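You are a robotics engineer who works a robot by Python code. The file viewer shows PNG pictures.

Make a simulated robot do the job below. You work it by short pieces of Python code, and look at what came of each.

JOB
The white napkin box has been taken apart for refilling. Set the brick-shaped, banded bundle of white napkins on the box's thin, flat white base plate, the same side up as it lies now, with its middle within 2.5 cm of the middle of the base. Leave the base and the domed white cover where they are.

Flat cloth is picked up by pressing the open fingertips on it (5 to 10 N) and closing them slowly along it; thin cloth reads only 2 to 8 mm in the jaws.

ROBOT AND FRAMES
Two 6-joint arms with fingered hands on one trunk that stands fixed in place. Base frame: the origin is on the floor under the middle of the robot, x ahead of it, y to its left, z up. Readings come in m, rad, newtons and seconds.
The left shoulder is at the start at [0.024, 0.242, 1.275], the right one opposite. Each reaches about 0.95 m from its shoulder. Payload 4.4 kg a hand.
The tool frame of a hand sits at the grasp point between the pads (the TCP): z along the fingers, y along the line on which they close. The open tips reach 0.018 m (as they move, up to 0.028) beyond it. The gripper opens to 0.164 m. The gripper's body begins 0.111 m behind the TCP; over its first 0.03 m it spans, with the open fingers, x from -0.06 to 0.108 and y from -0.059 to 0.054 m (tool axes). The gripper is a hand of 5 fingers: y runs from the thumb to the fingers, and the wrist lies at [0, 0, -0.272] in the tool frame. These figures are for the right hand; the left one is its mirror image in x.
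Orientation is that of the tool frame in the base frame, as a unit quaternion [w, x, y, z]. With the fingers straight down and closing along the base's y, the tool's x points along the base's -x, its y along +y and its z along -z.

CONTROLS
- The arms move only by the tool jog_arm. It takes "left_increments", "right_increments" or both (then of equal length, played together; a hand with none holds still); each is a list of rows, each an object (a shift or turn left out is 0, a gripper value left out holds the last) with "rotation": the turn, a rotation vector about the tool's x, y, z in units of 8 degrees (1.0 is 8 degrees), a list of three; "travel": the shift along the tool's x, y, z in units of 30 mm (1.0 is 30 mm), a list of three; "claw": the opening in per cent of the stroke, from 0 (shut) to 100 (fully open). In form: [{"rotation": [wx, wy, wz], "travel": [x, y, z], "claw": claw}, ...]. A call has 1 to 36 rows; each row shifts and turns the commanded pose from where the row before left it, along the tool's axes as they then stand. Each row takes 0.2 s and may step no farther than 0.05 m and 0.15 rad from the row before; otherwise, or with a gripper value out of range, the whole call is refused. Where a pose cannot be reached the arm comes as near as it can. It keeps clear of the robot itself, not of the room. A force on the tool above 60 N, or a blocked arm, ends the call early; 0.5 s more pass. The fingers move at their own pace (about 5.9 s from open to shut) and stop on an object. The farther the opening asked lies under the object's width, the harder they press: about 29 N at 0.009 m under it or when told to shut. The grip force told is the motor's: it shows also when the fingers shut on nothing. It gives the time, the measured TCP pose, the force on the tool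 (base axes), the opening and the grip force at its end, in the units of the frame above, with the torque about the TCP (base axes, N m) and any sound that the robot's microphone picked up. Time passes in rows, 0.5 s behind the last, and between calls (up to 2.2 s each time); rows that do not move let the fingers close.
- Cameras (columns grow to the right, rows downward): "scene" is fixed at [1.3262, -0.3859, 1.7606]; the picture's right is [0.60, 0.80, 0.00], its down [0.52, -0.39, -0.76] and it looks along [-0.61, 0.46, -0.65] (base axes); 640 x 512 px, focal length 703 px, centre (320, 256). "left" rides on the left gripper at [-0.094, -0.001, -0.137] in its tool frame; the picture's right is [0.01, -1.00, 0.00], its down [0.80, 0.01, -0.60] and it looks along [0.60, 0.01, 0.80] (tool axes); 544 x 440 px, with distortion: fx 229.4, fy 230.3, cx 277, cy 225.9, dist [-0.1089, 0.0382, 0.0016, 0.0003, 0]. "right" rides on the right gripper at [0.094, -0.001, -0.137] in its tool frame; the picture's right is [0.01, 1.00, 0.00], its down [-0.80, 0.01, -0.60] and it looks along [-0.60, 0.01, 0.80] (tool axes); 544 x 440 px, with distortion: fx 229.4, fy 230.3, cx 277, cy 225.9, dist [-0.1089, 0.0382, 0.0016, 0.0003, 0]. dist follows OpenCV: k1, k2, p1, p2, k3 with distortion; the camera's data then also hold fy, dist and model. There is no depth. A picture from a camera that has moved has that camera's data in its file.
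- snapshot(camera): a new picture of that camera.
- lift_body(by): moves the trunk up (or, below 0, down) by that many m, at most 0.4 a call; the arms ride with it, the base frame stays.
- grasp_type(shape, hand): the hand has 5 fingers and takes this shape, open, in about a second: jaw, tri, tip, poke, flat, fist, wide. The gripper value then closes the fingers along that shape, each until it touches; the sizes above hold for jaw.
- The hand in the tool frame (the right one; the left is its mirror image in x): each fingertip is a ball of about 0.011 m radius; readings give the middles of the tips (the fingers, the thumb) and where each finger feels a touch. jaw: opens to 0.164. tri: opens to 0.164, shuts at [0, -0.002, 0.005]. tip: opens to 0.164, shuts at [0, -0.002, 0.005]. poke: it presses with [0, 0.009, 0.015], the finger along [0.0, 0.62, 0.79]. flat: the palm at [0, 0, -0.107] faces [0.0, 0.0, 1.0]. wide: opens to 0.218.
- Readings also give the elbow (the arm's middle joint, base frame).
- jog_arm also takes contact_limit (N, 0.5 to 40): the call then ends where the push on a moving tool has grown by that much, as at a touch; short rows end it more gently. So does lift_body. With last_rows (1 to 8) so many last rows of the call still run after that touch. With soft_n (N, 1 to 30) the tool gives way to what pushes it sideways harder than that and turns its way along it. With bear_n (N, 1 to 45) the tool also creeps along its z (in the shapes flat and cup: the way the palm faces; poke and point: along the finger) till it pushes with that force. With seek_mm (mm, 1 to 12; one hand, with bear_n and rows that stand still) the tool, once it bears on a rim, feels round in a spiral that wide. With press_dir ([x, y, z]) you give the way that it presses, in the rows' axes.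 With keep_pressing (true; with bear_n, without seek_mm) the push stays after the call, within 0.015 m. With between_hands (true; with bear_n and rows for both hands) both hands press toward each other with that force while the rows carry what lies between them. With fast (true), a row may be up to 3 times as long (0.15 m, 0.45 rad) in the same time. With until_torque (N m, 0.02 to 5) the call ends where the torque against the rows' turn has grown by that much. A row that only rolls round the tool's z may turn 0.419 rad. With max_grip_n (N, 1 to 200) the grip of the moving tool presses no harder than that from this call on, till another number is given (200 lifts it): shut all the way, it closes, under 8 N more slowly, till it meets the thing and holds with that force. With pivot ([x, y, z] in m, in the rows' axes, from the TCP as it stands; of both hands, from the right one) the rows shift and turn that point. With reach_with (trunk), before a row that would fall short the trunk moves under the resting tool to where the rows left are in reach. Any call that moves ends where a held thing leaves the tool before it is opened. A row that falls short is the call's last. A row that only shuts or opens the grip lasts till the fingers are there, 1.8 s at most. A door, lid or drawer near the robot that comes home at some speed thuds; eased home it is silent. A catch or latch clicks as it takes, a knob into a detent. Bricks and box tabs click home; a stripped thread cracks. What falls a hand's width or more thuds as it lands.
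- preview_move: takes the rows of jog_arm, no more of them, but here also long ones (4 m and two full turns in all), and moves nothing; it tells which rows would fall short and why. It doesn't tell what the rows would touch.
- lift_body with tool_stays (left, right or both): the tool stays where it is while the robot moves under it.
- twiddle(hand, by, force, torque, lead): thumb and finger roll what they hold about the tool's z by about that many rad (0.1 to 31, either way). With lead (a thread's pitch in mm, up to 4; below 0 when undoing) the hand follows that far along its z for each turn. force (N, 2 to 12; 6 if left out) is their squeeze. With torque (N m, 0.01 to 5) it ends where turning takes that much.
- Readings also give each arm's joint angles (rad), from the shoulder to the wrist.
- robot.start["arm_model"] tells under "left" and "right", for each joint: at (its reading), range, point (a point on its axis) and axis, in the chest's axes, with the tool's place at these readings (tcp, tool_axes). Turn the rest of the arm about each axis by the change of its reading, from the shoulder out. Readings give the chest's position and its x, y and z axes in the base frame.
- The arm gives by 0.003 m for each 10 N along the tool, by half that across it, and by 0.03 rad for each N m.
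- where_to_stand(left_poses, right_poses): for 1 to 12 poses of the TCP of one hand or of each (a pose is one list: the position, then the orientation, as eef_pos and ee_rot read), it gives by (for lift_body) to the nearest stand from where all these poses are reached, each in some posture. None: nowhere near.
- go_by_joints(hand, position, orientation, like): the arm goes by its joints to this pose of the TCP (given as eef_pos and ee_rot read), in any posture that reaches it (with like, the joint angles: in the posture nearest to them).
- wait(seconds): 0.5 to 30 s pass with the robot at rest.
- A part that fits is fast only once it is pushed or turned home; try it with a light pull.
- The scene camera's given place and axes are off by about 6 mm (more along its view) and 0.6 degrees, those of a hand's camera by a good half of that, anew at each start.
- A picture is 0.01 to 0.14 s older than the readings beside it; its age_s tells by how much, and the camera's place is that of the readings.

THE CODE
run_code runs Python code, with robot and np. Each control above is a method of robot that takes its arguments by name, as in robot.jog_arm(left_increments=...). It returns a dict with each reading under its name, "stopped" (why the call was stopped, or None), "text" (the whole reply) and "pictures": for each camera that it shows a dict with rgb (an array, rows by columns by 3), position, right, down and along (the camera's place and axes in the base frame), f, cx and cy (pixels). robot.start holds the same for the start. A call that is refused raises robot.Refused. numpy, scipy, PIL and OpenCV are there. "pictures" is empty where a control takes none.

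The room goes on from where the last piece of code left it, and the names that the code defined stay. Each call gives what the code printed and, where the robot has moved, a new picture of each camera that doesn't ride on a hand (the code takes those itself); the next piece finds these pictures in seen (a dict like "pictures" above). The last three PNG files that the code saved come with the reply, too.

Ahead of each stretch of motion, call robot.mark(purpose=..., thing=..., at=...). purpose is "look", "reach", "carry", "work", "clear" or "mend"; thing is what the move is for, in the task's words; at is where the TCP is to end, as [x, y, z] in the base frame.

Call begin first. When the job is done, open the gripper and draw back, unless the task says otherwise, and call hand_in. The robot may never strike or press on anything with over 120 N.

Request:
begin()

```text
The code runs in /workdir/runs/start0.
time_s: 0.0
left_eef_pos: [0.388, 0.565, 0.9966]
left_ee_rot: [-0.002, 0.0, 1.0, -0.001]
left_wrist_force: [-0.2, -0.4, 0.4]
left_moment: [-0.02, -0.04, 0.02]
left_grip_width: 0.1638
left_grasp_force: 0.1
left_shape: jaw
left_fingertips: [[-0.0433, 0.0932, 0.0065], [-0.0147, 0.0939, 0.0059], [0.0141, 0.0925, 0.0068], [0.0422, 0.0932, 0.0061], [0.0005, -0.0976, 0.0033]]
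left_joint angles: [0.009, 1.576, 0.0, 1.766, -1.567, 1.56, -1.372]
left_elbow: [0.0534, 0.5939, 1.2789]
right_eef_pos: [0.662, -0.2405, 0.9612]
right_ee_rot: [-0.001, 0.0, 1.0, -0.001]
right_wrist_force: [0.0, 0.6, -0.2]
right_moment: [-0.01, 0.02, 0.0]
right_grip_width: 0.164
right_grasp_force: 0.0
right_shape: jaw
right_fingertips: [[0.0434, 0.0931, 0.0072], [0.0142, 0.0927, 0.0069], [-0.0139, 0.0926, 0.0068], [-0.0432, 0.0937, 0.007], [-0.0001, -0.0959, 0.0042]]
right_joint angles: [0.991, 0.286, 0.0, 1.082, 0.328, -2.028, -1.405]
right_elbow: [0.3539, -0.2857, 1.1164]
trunk travel left (down, up): [-0.527, 0.215]
chest position: [0.0123, 0.0039, 1.2742]
chest axes: [[0.9998, 0.0, -0.0201], [0.0, 1.0, -0.0027], [0.0201, 0.0027, 0.9998]]
at 0 s; pictures: scene
```

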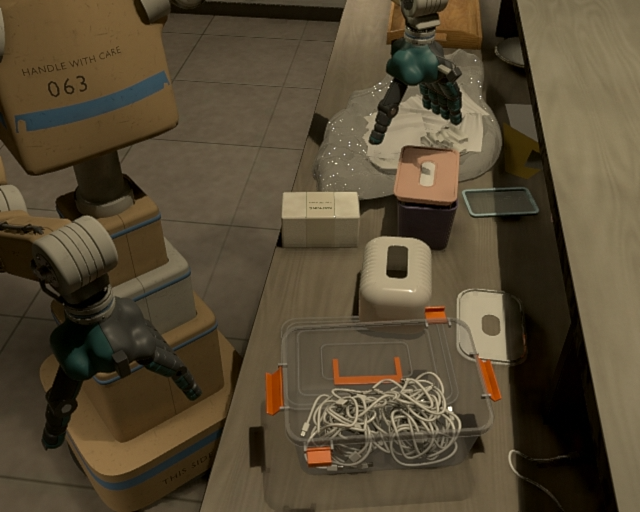

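```python
from PIL import Image
import cv2
print(robot.start.keys())
P={}
for c in ['scene','left','right']:
    r=robot.snapshot(camera=c)
    p=r['pictures'][c]; P[c]=p
    print(c,{k:v for k,v in p.items() if k!='rgb'})
    im=Image.fromarray(p['rgb']); im=im.resize((im.width*2,im.height*2),Image.LANCZOS); im.save(f'{c}0.png')
print(robot.start['arm_model'])
```

```text
dict_keys(['stopped', 'text', 'time_s', 'left_eef_pos', 'left_ee_rot', 'left_wrist_force', 'left_moment', 'left_grip_width', 'left_grasp_force', 'left_shape', 'left_fingertips', 'left_joint angles', 'left_elbow', 'right_eef_pos', 'right_ee_rot', 'right_wrist_force', 'right_moment', 'right_grip_width', 'right_grasp_force', 'right_shape', 'right_fingertips', 'right_joint angles', 'right_elbow', 'trunk travel left (down, up)', 'chest position', 'chest axes', 'pictures', 'arm_model'])
scene {'position': array([ 1.3262, -0.3859,  1.7606]), 'right': array([0.6023, 0.7982, 0.    ]), 'down': array([ 0.518 , -0.3909, -0.7608]), 'along': array([-0.6073,  0.4583, -0.649 ]), 'f': 703.4, 'cx': 320.0, 'cy': 256.0, 'age_s': 0.073}
left {'position': array([0.483 , 0.5624, 1.1337]), 'right': array([-0.0114, -0.9999,  0.0026]), 'down': array([-0.7981,  0.0107,  0.6024]), 'along': array([-0.6025,  0.0048, -0.7982]), 'f': 229.4, 'cx': 277.0, 'cy': 225.9, 'fy': 230.3, 'dist': array([-0.1089,  0.0382,  0.0016,  0.0003,  0.    ]), 'model': 'radial', 'age_s': 0.022}
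right {'position': array([ 0.5674, -0.2416,  1.0976]), 'right': array([-0.0132,  0.9999, -0.0014]), 'down': array([0.8008, 0.0114, 0.5988]), 'along': array([ 0.5987,  0.0068, -0.8009]), 'f': 229.4, 'cx': 277.0, 'cy': 225.9, 'fy': 230.3, 'dist': array([-0.1089,  0.0382,  0.0016,  0.0003,  0.    ]), 'model': 'radial', 'age_s': 0.024}
{'left': {'at': [0.00785, 1.57673, 0.0, 1.76697, -1.56731, 1.56085, -1.37235], 'range': [[-1.15192, 2.96706], [-0.40143, 2.56563], [0.0, 0.0], [0.03491, 2.51327], [-2.86234, 2.86234], [-2.00713, 2.00713], [-3.00197, 3.00197]], 'point': [[0.0121, 0.1669, 0.0015], [0.0123, 0.2389, 0.0017], [0.0125, 0.345, 0.0026], [0.0439, 0.5924, 0.0052], [0.1524, 0.602, 0.0068], [0.3699, 0.5583, 0.0094], [0.3712, 0.5584, -0.0456]], 'axis': [[0.0019, -0.9545, -0.2981], [0.9999, -0.0023, 0.0137], [0.0, 0.0, 0.0], [0.0138, 0.0087, -0.9999], [-0.9803, 0.1972, -0.0118], [0.1971, 0.9803, 0.0077], [-0.0228, -0.0032, 0.9997]], 'slides': [False, False, False, False, False, False, False], 'tcp': [0.3761, 0.5591, -0.2625], 'tool_axes': [[-0.9997, 0.0002, -0.0228], [0.0001, 1.0, 0.0032], [0.0228, 0.0032, -0.9997]]}, 'right': {'at': [0.99082, 0.28676, 0.0, 1.08193, 0.32795, -2.02772, -1.40534], 'range': [[-1.15192, 2.96706], [-0.40143, 2.56563], [0.0, 0.0], [0.03491, 2.51327], [-2.86234, 2.86234], [-2.00713, 2.00713], [-3.00197, 3.00197]], 'point': [[0.0121, -0.1739, 0.0006], [0.0299, -0.2431, 0.0097], [0.1189, -0.2588, -0.0458], [0.3435, -0.2878, -0.1504], [0.4498, -0.28, -0.1278], [0.6437, -0.2474, -0.0249], [0.6451, -0.2472, -0.0799]], 'axis': [[-0.0018, -0.9561, 0.2929], [-0.5431, -0.245, -0.8031], [0.0, 0.0, 0.0], [0.0093, -0.9582, 0.286], [0.8738, 0.1469, 0.4636], [0.1655, -0.9862, 0.0006], [0.0249, 0.0036, -0.9997]], 'slides': [False, False, False, False, False, False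, False], 'tcp': [0.6505, -0.2464, -0.2968], 'tool_axes': [[-0.9997, -0.0008, -0.0249], [-0.0009, 1.0, 0.0036], [0.0249, 0.0036, -0.9997]]}}
at 0 s; pictures: scene0.png, left0.png, right0.png
```

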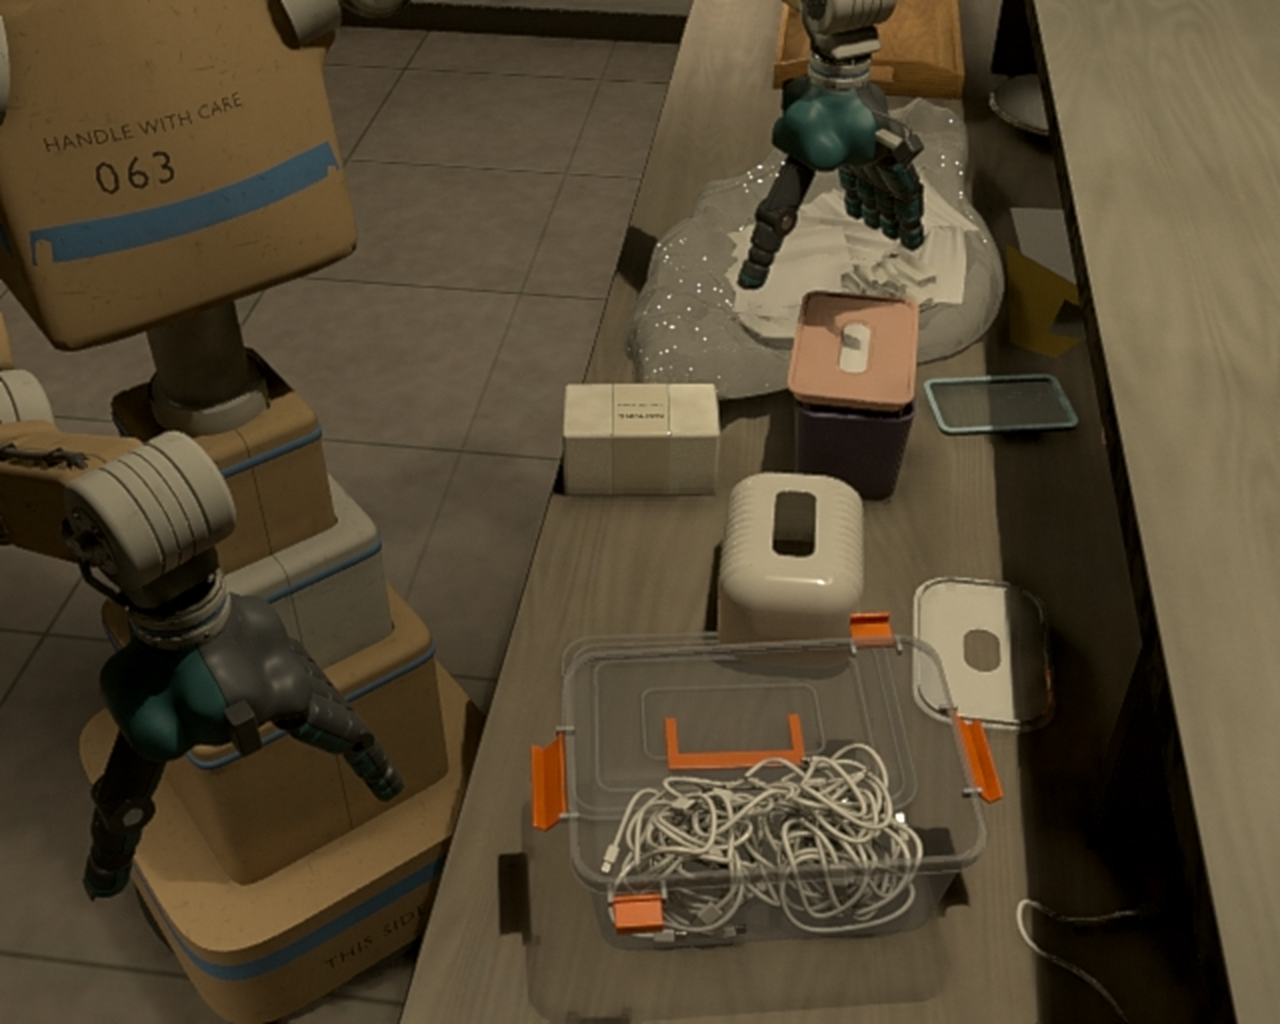

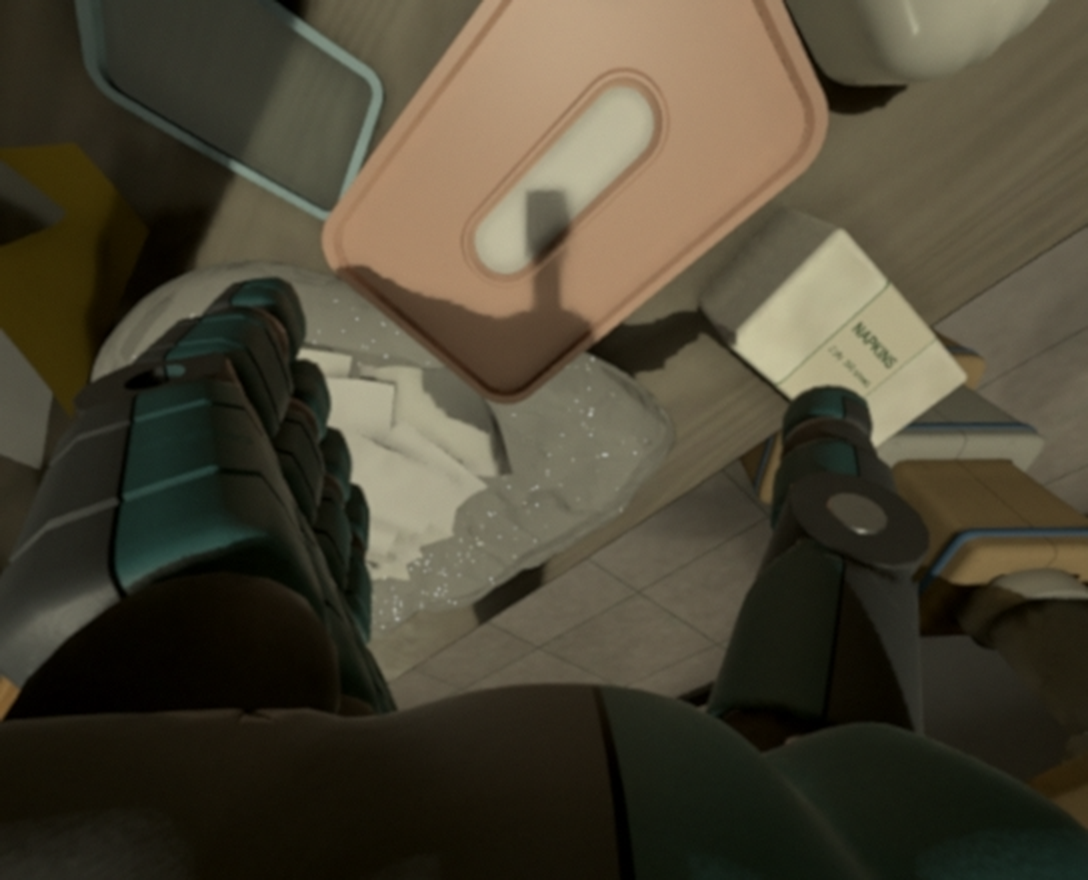

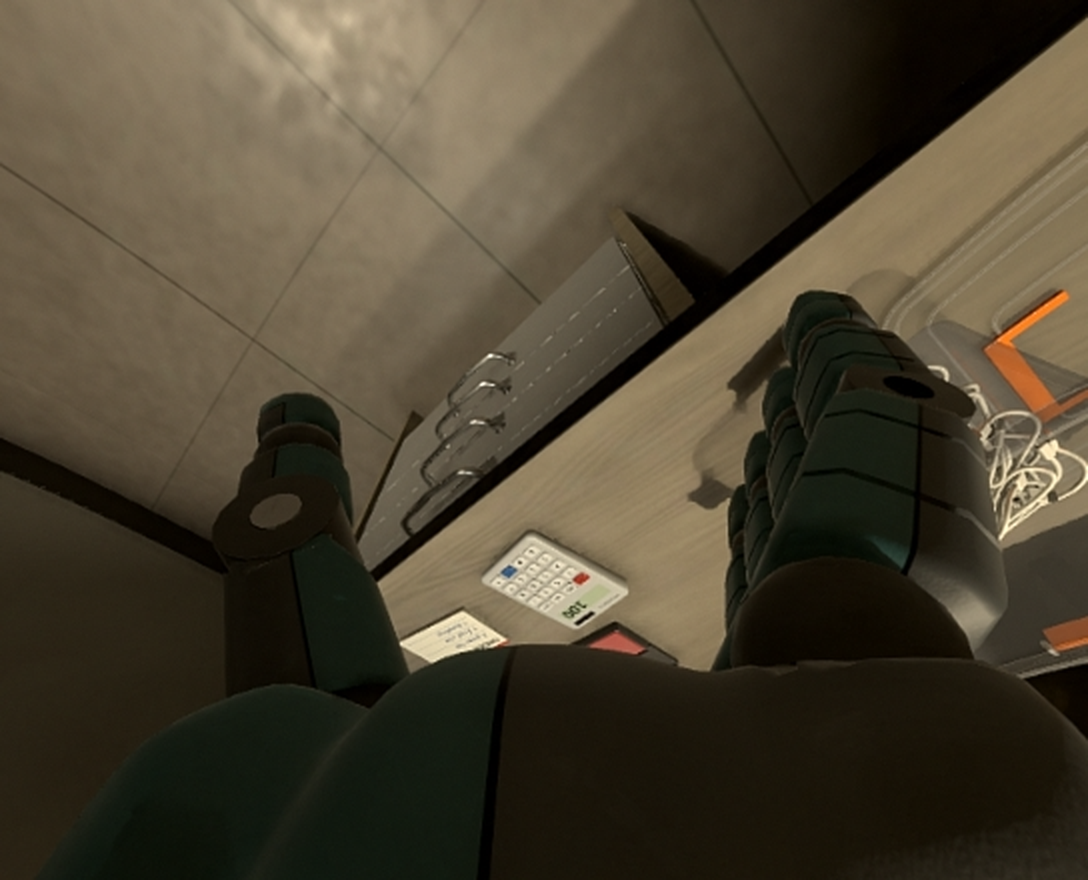

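```python
from PIL import ImageDraw
def crop(p,x0,y0,x1,y1,s,name,gamma=1.0,grid=10):
    a=p['rgb'] if isinstance(p,dict) else p
    a=(255*(a/255.)**gamma).astype(np.uint8)
    im=Image.fromarray(a).crop((x0,y0,x1,y1)).resize(((x1-x0)*s,(y1-y0)*s),Image.BICUBIC)
    d=ImageDraw.Draw(im)
    for x in range((x0//grid+1)*grid,x1,grid):
        d.line([((x-x0+.5)*s,0),((x-x0+.5)*s,8)],fill='yellow'); d.text(((x-x0+.5)*s-8,9),str(x),fill='yellow')
    for y in range((y0//grid+1)*grid,y1,grid):
        d.line([(0,(y-y0+.5)*s),(8,(y-y0+.5)*s)],fill='yellow'); d.text((10,(y-y0+.5)*s-5),str(y),fill='yellow')
    im.save(name)
def avg(c,n=8):
    ps=[robot.snapshot(camera=c)['pictures'][c] for _ in range(n)]
    p=dict(ps[-1]); p['rgb']=np.mean([q['rgb'].astype(float) for q in ps],0).round().astype(np.uint8); return p
S0=avg('scene',4); L0=avg('left',4)
crop(S0,270,175,380,265,10,'a.png',0.8)
crop(L0,335,85,505,245,7,'b.png',0.8)
crop(S0,440,270,560,385,9,'c.png',0.6)
```

```text
at 0 s; pictures: a.png, b.png, c.png
```

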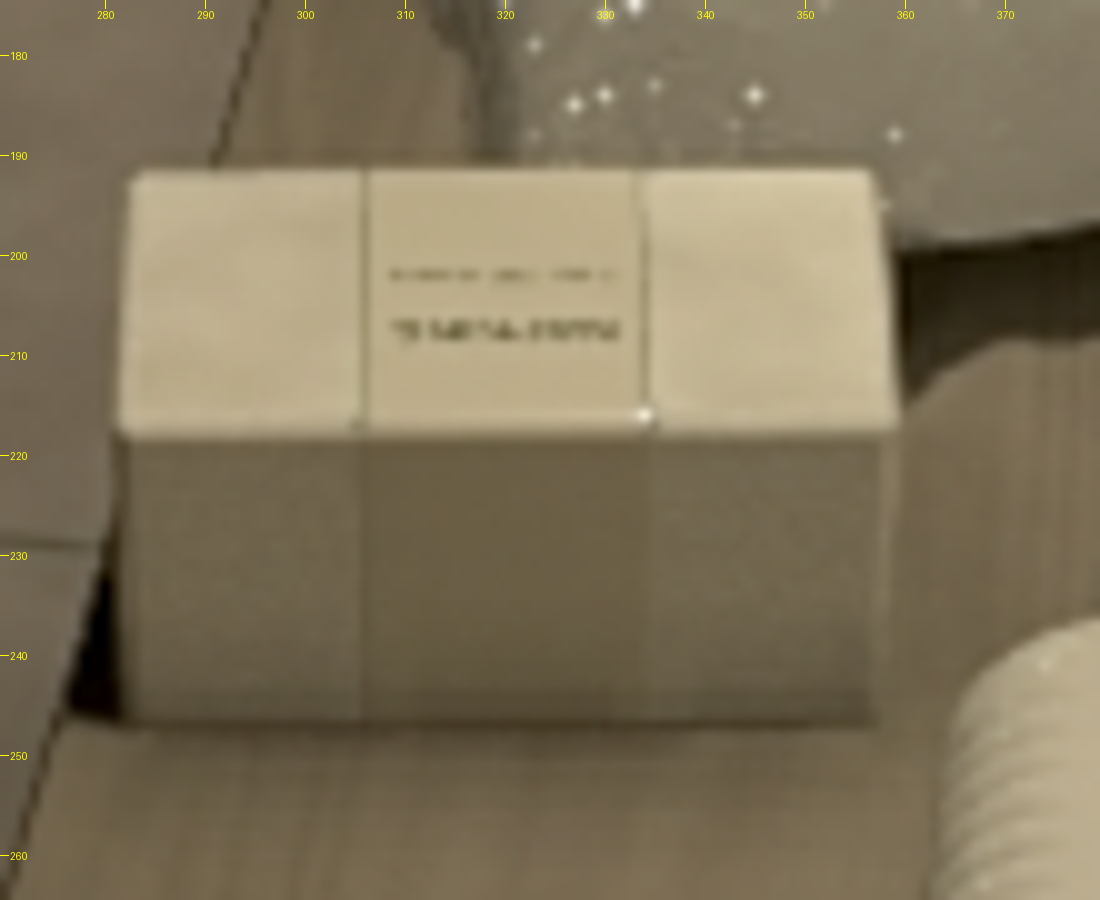

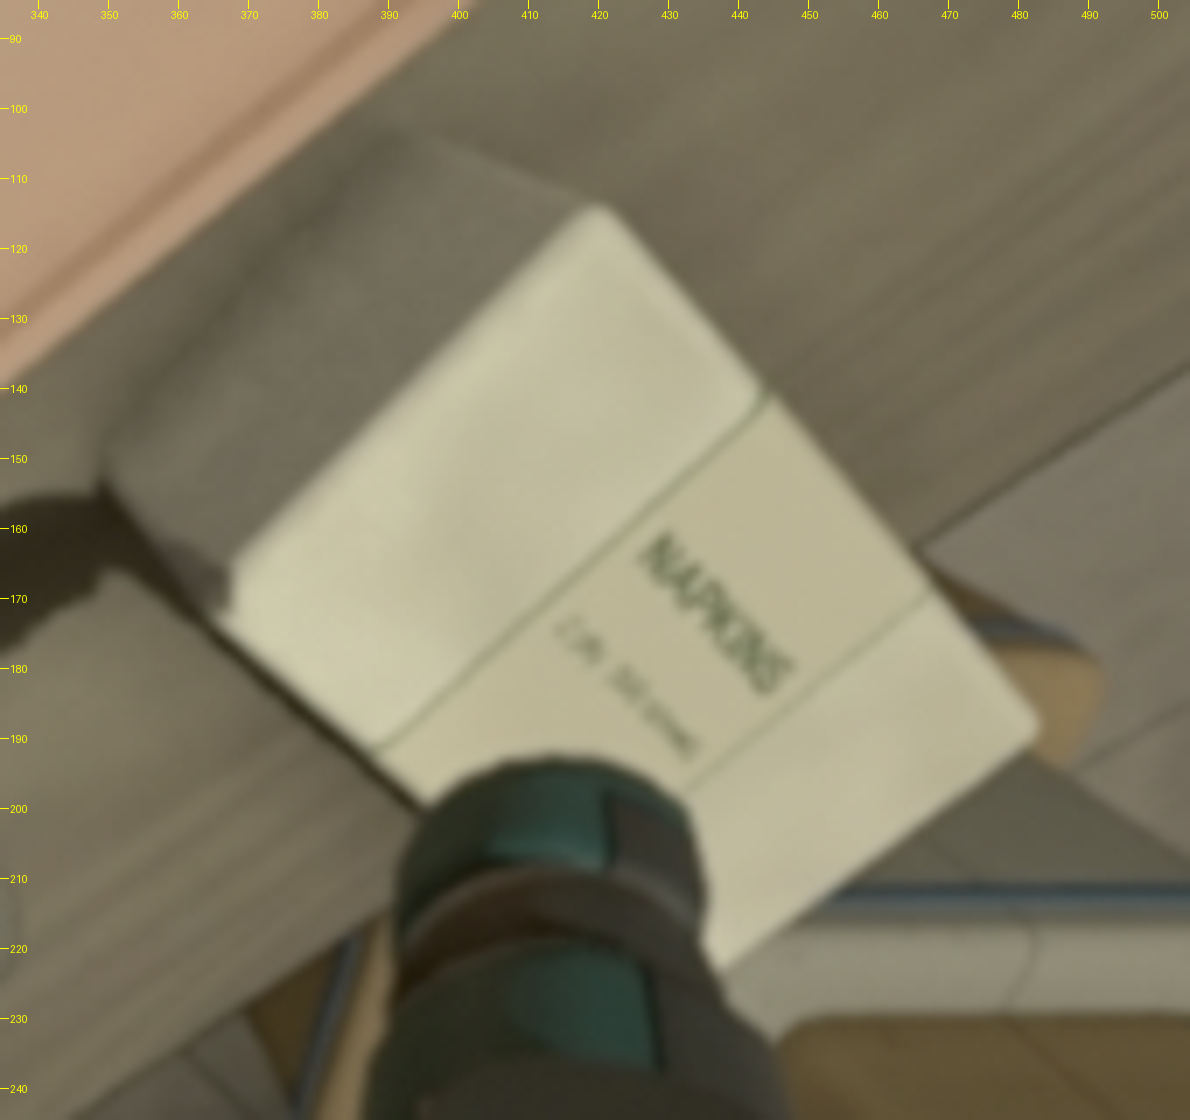

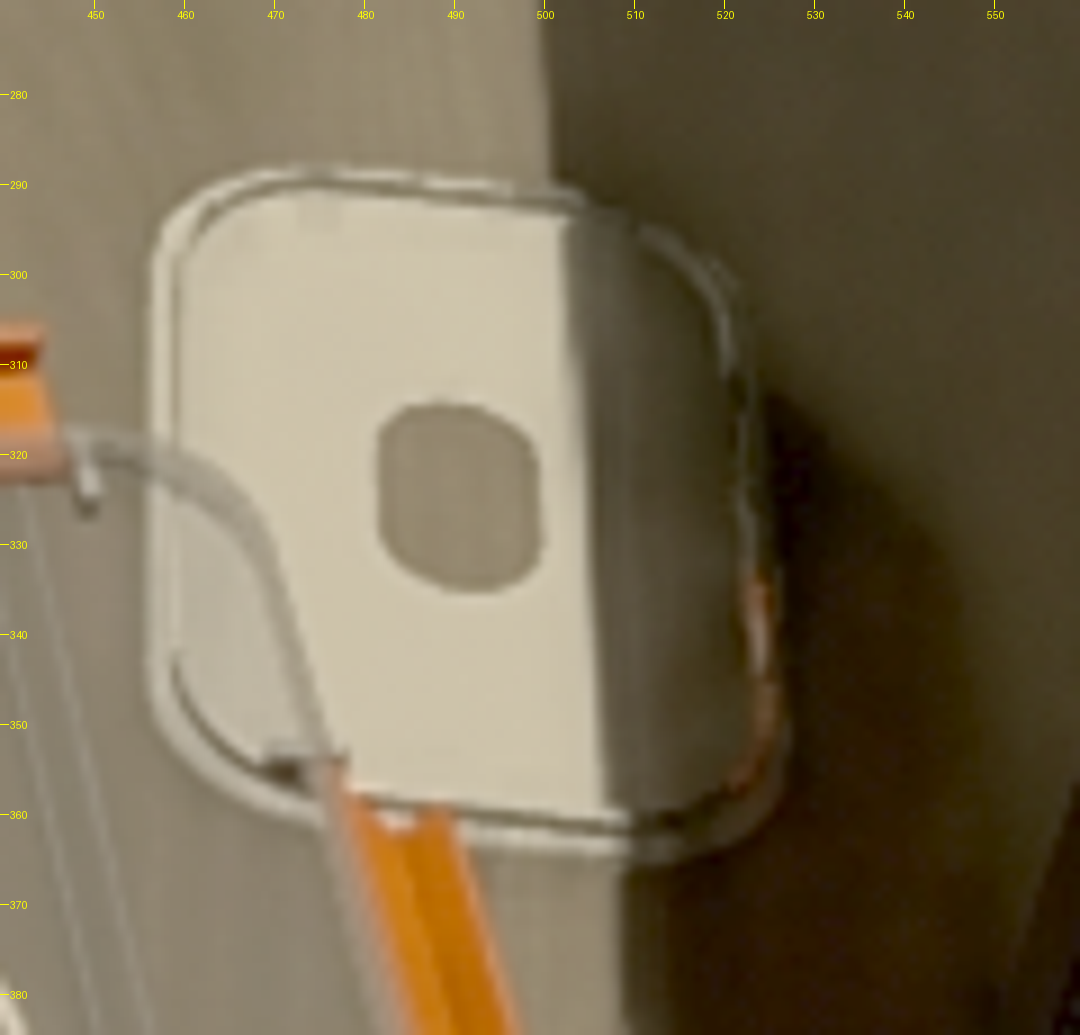

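```python
def ray(p,u,v):
    if 'dist' in p:
        K=np.array([[p['f'],0,p['cx']],[0,p['fy'],p['cy']],[0,0,1]])
        xy=cv2.undistortPointsIter(np.array([[[u,v]]],float),K,np.array(p['dist']),None,None,(3,100,1e-9))[0,0]
    else: xy=[(u-p['cx'])/p['f'],(v-p['cy'])/p['f']]
    d=p['along']+xy[0]*p['right']+xy[1]*p['down']; return np.array(p['position']),d/np.linalg.norm(d)
def tri(*obs):
    A=np.zeros((3,3));b=np.zeros(3);R=[ray(*o) for o in obs]
    for o,d in R:
        M=np.eye(3)-np.outer(d,d);A+=M;b+=M@o
    x=np.linalg.solve(A,b); return x,[round(float(np.linalg.norm(np.cross(x-o,d))),4) for o,d in R]
def onz(p,u,v,z):
    o,d=ray(p,u,v); return o+d*(z-o[2])/d[2]
def proj(p,X):
    X=np.atleast_2d(X)-p['position']; C=np.stack([X@p['right'],X@p['down'],X@p['along']],1)
    if 'dist' in p:
        K=np.array([[p['f'],0,p['cx']],[0,p['fy'],p['cy']],[0,0,1]])
        return cv2.projectPoints(C,np.zeros(3),np.zeros(3),K,np.array(p['dist']))[0][:,0]
    return C[:,:2]/C[:,2:]*p['f']+[p['cx'],p['cy']]
np.set_printoptions(precision=4,suppress=True)
pairs={'nr':((359.7,217.7),(420,112.5)),'fr':((357,191.3),(364,171)),'nl':((281,218),(483.5,188.5)),'nrb':((357.5,247),(392,102)),
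'b1':((334.3,217.5),(444.5,140.5)),'b2':((305.7,217.5),(468,169)),'b3':((333.5,191.5),(387.5,192.5)),'txt':((320,207.5),(436.5,172))}
for k,(a,b) in pairs.items(): print(k,*tri((S0,*a),(L0,*b)))
crop(S0,350,130,560,330,5,'a.png',0.7)
crop(L0,20,0,544,220,2,'b.png',0.7,20)
crop(S0,400,0,640,512,3,'c.png',0.45,20)
```

```text
nr [0.4334 0.3954 0.8561] [0.0022, 0.0022]
fr [0.3601 0.4486 0.8593] [0.0031, 0.0031]
nl [0.3339 0.2618 0.8549] [0.0027, 0.0027]
nrb [0.4325 0.3941 0.7756] [0.0025, 0.0025]
b1 [0.4016 0.3523 0.8565] [0.0026, 0.0026]
b2 [0.3651 0.3033 0.8569] [0.002, 0.002]
b3 [0.3277 0.4076 0.8577] [0.003, 0.003]
txt [0.3592 0.3471 0.8588] [0.0037, 0.0037]
at 0 s; pictures: a.png, b.png, c.png
```

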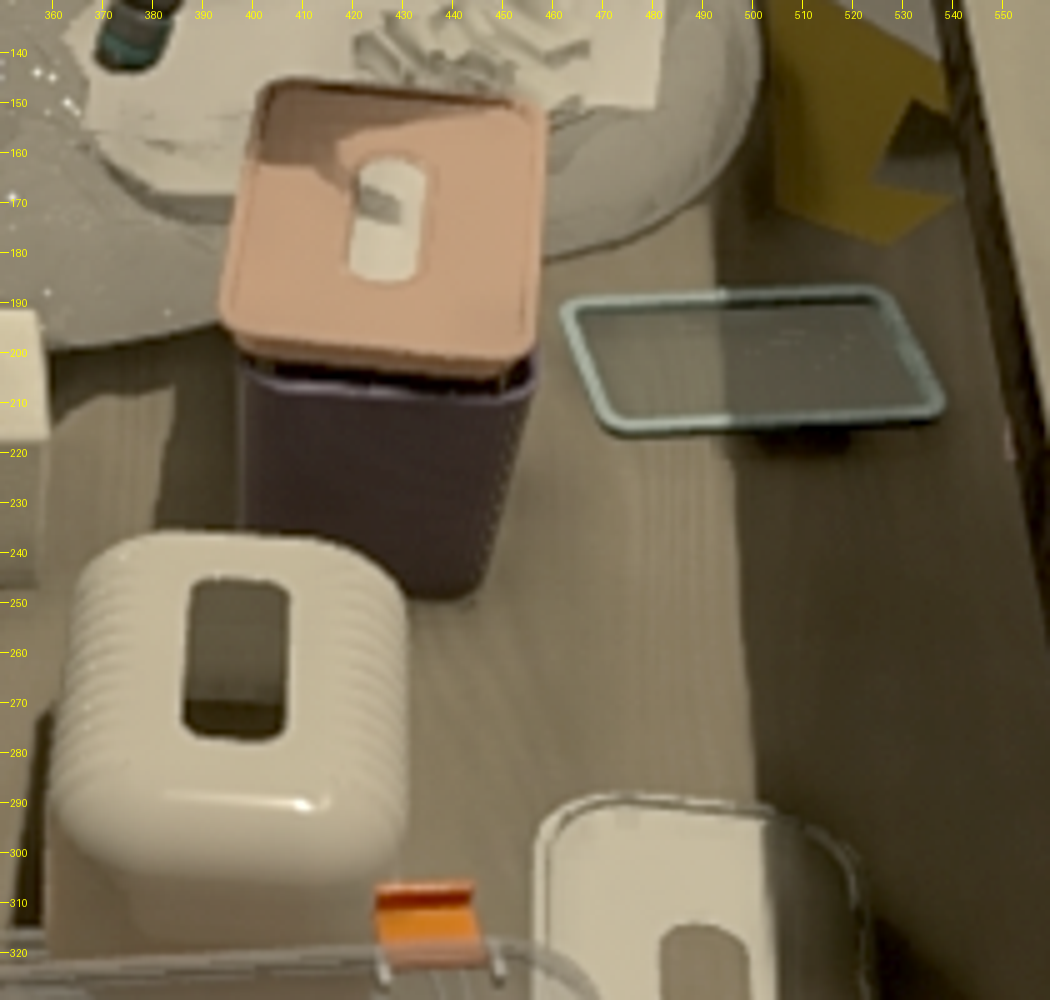

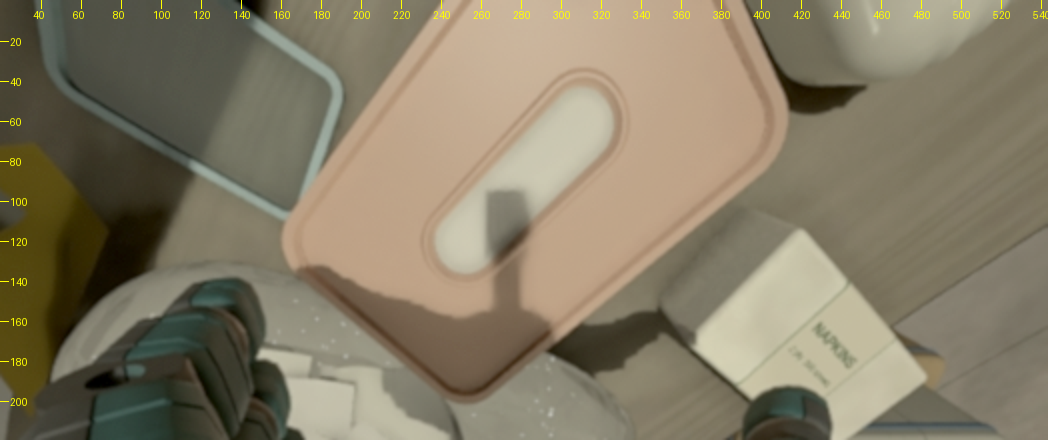

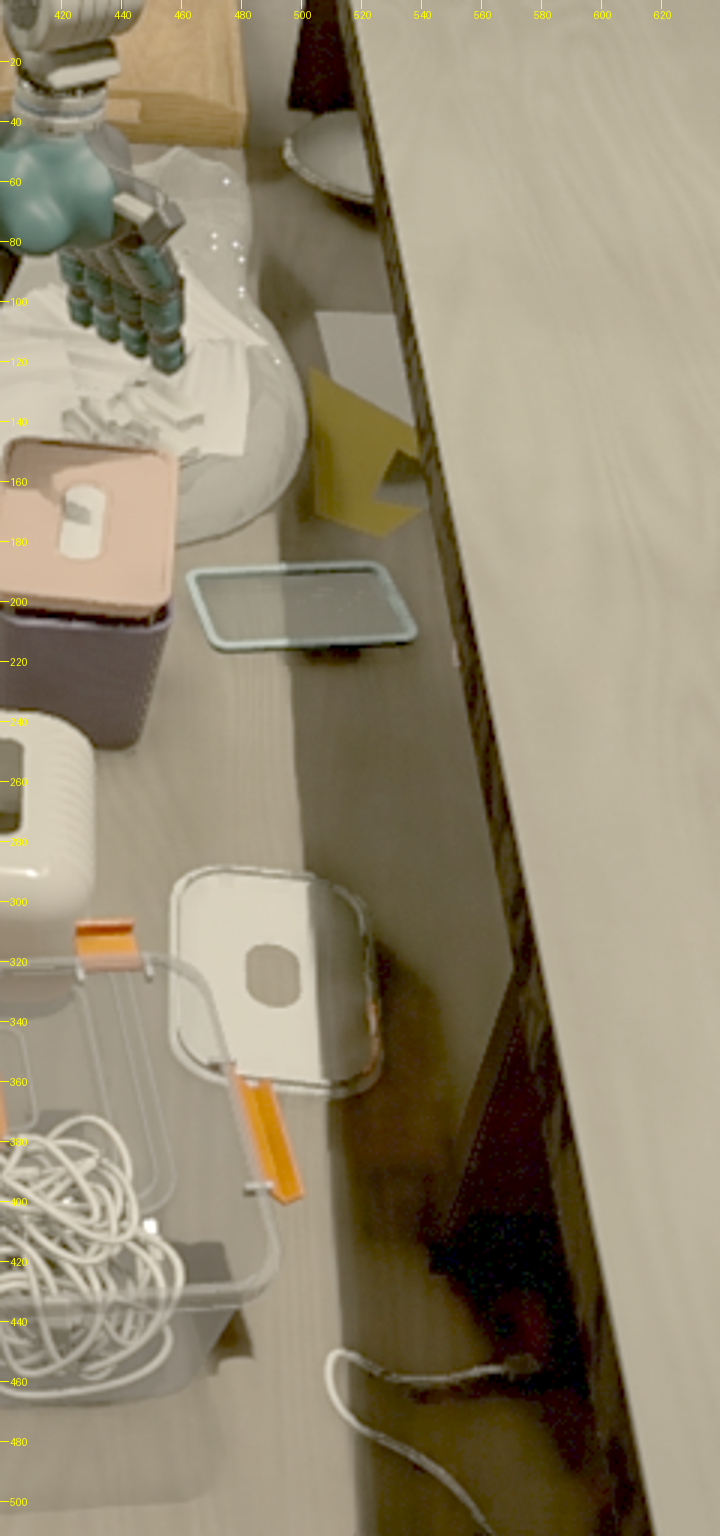

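```python
zt=0.775
print('bundle top', [onz(S0,*q,0.857) for q in [(282.5,191.5),(357,191.3),(359.7,217.7),(281,218)]])
print('pink slot',tri((S0,427,173.5),(L0,281,91)))
print('pink far-left',tri((S0,402,146),(L0,251,200)))
print('pink far-right',tri((S0,458,151),(L0,161,120)))
print('pink near-left',tri((S0,394.5,194),(L0,412,62)))
print('phone far-left',tri((S0,463,190.5),(L0,168,110)))
print('phone near-left',tri((S0,472,215),(L0,187,41)))
print('phone far-right',tri((S0,526,188),(L0,49,41)))
print('yellow',tri((S0,528,178.5),(L0,38,72)))
print('base c',onz(S0,490.5,324.7,zt+.003))
for q in [(456.5,300),(456,345),(475,288),(503,290.5),(524,312),(527,348),(480,362),(510,365)]: print(q,onz(S0,*q,zt+.005))
print('desk edge',[onz(S0,*q,zt) for q in [(346,0),(276,245),(200,512)]])
print('shadow edge',[onz(S0,*q,zt) for q in [(492,175),(500,280),(509,375),(520,510)]])
for z in [1.0,1.05,1.1,1.15]: print('shelf edge',z,[onz(S0,*q,z) for q in [(517,0),(566,256),(617,510)]])
print('cam shadow',tri((S0,425,170),(L0,273,110)))
for z in [.87,.89,.91]:
  print('cover',z,onz(S0,396.5,261,z)); print('box',[onz(S0,*q,z) for q in [(283,320),(465,318),(497,432),(285,445),(500,398),(490,360),(444,306)]])
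```

```text
bundle top [array([0.2546, 0.3186, 0.857 ]), array([0.3536, 0.4509, 0.857 ]), array([0.4316, 0.3944, 0.857 ]), array([0.3323, 0.2609, 0.857 ])]
pink slot (array([0.4597, 0.5574, 0.9175]), [0.0021, 0.0021])
pink far-left (array([0.3489, 0.5896, 0.9163]), [0.0057, 0.0057])
pink far-right (array([0.443 , 0.6636, 0.9258]), [0.0001, 0.0001])
pink near-left (array([0.4796, 0.4503, 0.919 ]), [0.0051, 0.0051])
phone far-left (array([0.4302, 0.7168, 0.7893]), [0.001, 0.001])
phone near-left (array([0.5068, 0.672 , 0.7833]), [0.0016, 0.0016])
phone far-right (array([0.5113, 0.8469, 0.7852]), [0.003, 0.003])
yellow (array([0.4813, 0.8907, 0.7776]), [0.0039, 0.0039])
base c [0.7683 0.4477 0.778 ]
(456.5, 300) [0.6814 0.4429 0.78  ]
(456, 345) [0.7666 0.3551 0.78  ]
(475, 288) [0.6792 0.4983 0.78  ]
(503, 290.5) [0.7187 0.5382 0.78  ]
(524, 312) [0.7853 0.5244 0.78  ]
(527, 348) [0.8516 0.4553 0.78  ]
(480, 362) [0.8225 0.3601 0.78  ]
(510, 365) [0.8603 0.3983 0.78  ]
desk edge [array([-0.7227,  1.283 ,  0.775 ]), array([0.3159, 0.2553, 0.775 ]), array([ 0.771 , -0.1944,  0.775 ])]
shadow edge [array([0.4138, 0.8404, 0.775 ]), array([0.6903, 0.5621, 0.775 ]), array([0.8727, 0.3829, 0.775 ]), array([1.0605, 0.1946, 0.775 ])]
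shelf edge 1.0 [array([0.0443, 1.2986, 1.    ]), array([0.8613, 0.4784, 1.    ]), array([1.1896, 0.1527, 1.    ])]
shelf edge 1.05 [array([0.1286, 1.1879, 1.05  ]), array([0.8919, 0.4216, 1.05  ]), array([1.1985, 0.1173, 1.05  ])]
shelf edge 1.1 [array([0.2128, 1.0771, 1.1   ]), array([0.9225, 0.3647, 1.1   ]), array([1.2075, 0.0819, 1.1   ])]
shelf edge 1.15 [array([0.2971, 0.9664, 1.15  ]), array([0.953 , 0.3079, 1.15  ]), array([1.2165, 0.0465, 1.15  ])]
cam shadow (array([0.4449, 0.565 , 0.9156]), [0.0014, 0.0014])
cover 0.87 [0.5939 0.3522 0.87  ]
box [array([0.5923, 0.0862, 0.87  ]), array([0.7821, 0.3459, 0.87  ]), array([0.9802, 0.2097, 0.87  ]), array([ 0.8064, -0.0587,  0.87  ]), array([0.9394, 0.2617, 0.87  ]), array([0.8758, 0.3081, 0.87  ]), array([0.7381, 0.3377, 0.87  ])]
cover 0.89 [0.6103 0.3356 0.89  ]
box [array([0.6088, 0.0756, 0.89  ]), array([0.7943, 0.3295, 0.89  ]), array([0.9879, 0.1963, 0.89  ]), array([ 0.8181, -0.066 ,  0.89  ]), array([0.9481, 0.2472, 0.89  ]), array([0.8859, 0.2925, 0.89  ]), array([0.7513, 0.3214, 0.89  ])]
cover 0.91 [0.6268 0.319  0.91  ]
box [array([0.6253, 0.065 , 0.91  ]), array([0.8065, 0.313 , 0.91  ]), array([0.9957, 0.183 , 0.91  ]), array([ 0.8298, -0.0734,  0.91  ]), array([0.9567, 0.2327, 0.91  ]), array([0.896, 0.277, 0.91 ]), array([0.7645, 0.3052, 0.91  ])]
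at 0 s; pictures: none, as the robot has not moved
```

```python
from scipy.spatial.transform import Rotation as Rot
def q2R(q): return Rot.from_quat([q[1],q[2],q[3],q[0]]).as_matrix()
def R2q(R): q=Rot.from_matrix(R).as_quat(); return [float(q[3]),*map(float,q[:3])]
def ori(yaw,tx=0,ty=0):
    a=np.radians(yaw); y=np.array([np.cos(a),np.sin(a),0]); z=np.array([0,0,-1.]); R=np.stack([np.cross(y,z),y,z],1)
    return R@Rot.from_euler('x',tx,degrees=True).as_matrix()@Rot.from_euler('y',ty,degrees=True).as_matrix()
pb=np.array([0.768,0.448,0.84])
for tx in [0,-10,-20,-30]:
  for ty in [0,-15,-30]:
    R=ori(44,tx,ty)
    r=robot.where_to_stand(left_poses=[[*map(float,pb),*R2q(R)]])
    print(tx,ty,R[:,2],pb-0.272*R[:,2],r['text'])
R0=avg('right',4)
crop(S0,0,190,230,460,4,'a.png',0.6)
crop(R0,400,40,544,350,4,'b.png',0.7)
crop(S0,240,290,520,512,4,'c.png',0.7)
```

```text
0 0 [ 0.  0. -1.] [0.768 0.448 1.112] by: None
0 -15 [ 0.1798 -0.1862 -0.9659] [0.7191 0.4986 1.1027] by: None
0 -30 [ 0.3473 -0.3597 -0.866 ] [0.6735 0.5458 1.0756] by: None
-10 0 [ 0.1249  0.1206 -0.9848] [0.734  0.4152 1.1079] by: None
-10 -15 [ 0.3004 -0.0697 -0.9513] [0.6863 0.4669 1.0987] by: None
-10 -30 [ 0.4555 -0.2552 -0.8529] [0.6441 0.5174 1.072 ] by: -0.3
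-20 0 [ 0.246   0.2376 -0.9397] [0.7011 0.3834 1.0956] by: None
-20 -15 [ 0.4174  0.0433 -0.9077] [0.6545 0.4362 1.0869] by: -0.3
-20 -30 [ 0.5604 -0.1539 -0.8138] [0.6156 0.4899 1.0614] by: -0.3
-30 0 [ 0.3597  0.3473 -0.866 ] [0.6702 0.3535 1.0756] by: -0.3
-30 -15 [ 0.5272  0.1493 -0.8365] [0.6246 0.4074 1.0675] by: -0.3
-30 -30 [ 0.6588 -0.0589 -0.75  ] [0.5888 0.464  1.044 ] by: -0.3
at 0 s; pictures: scene, a.png, b.png, c.png
```

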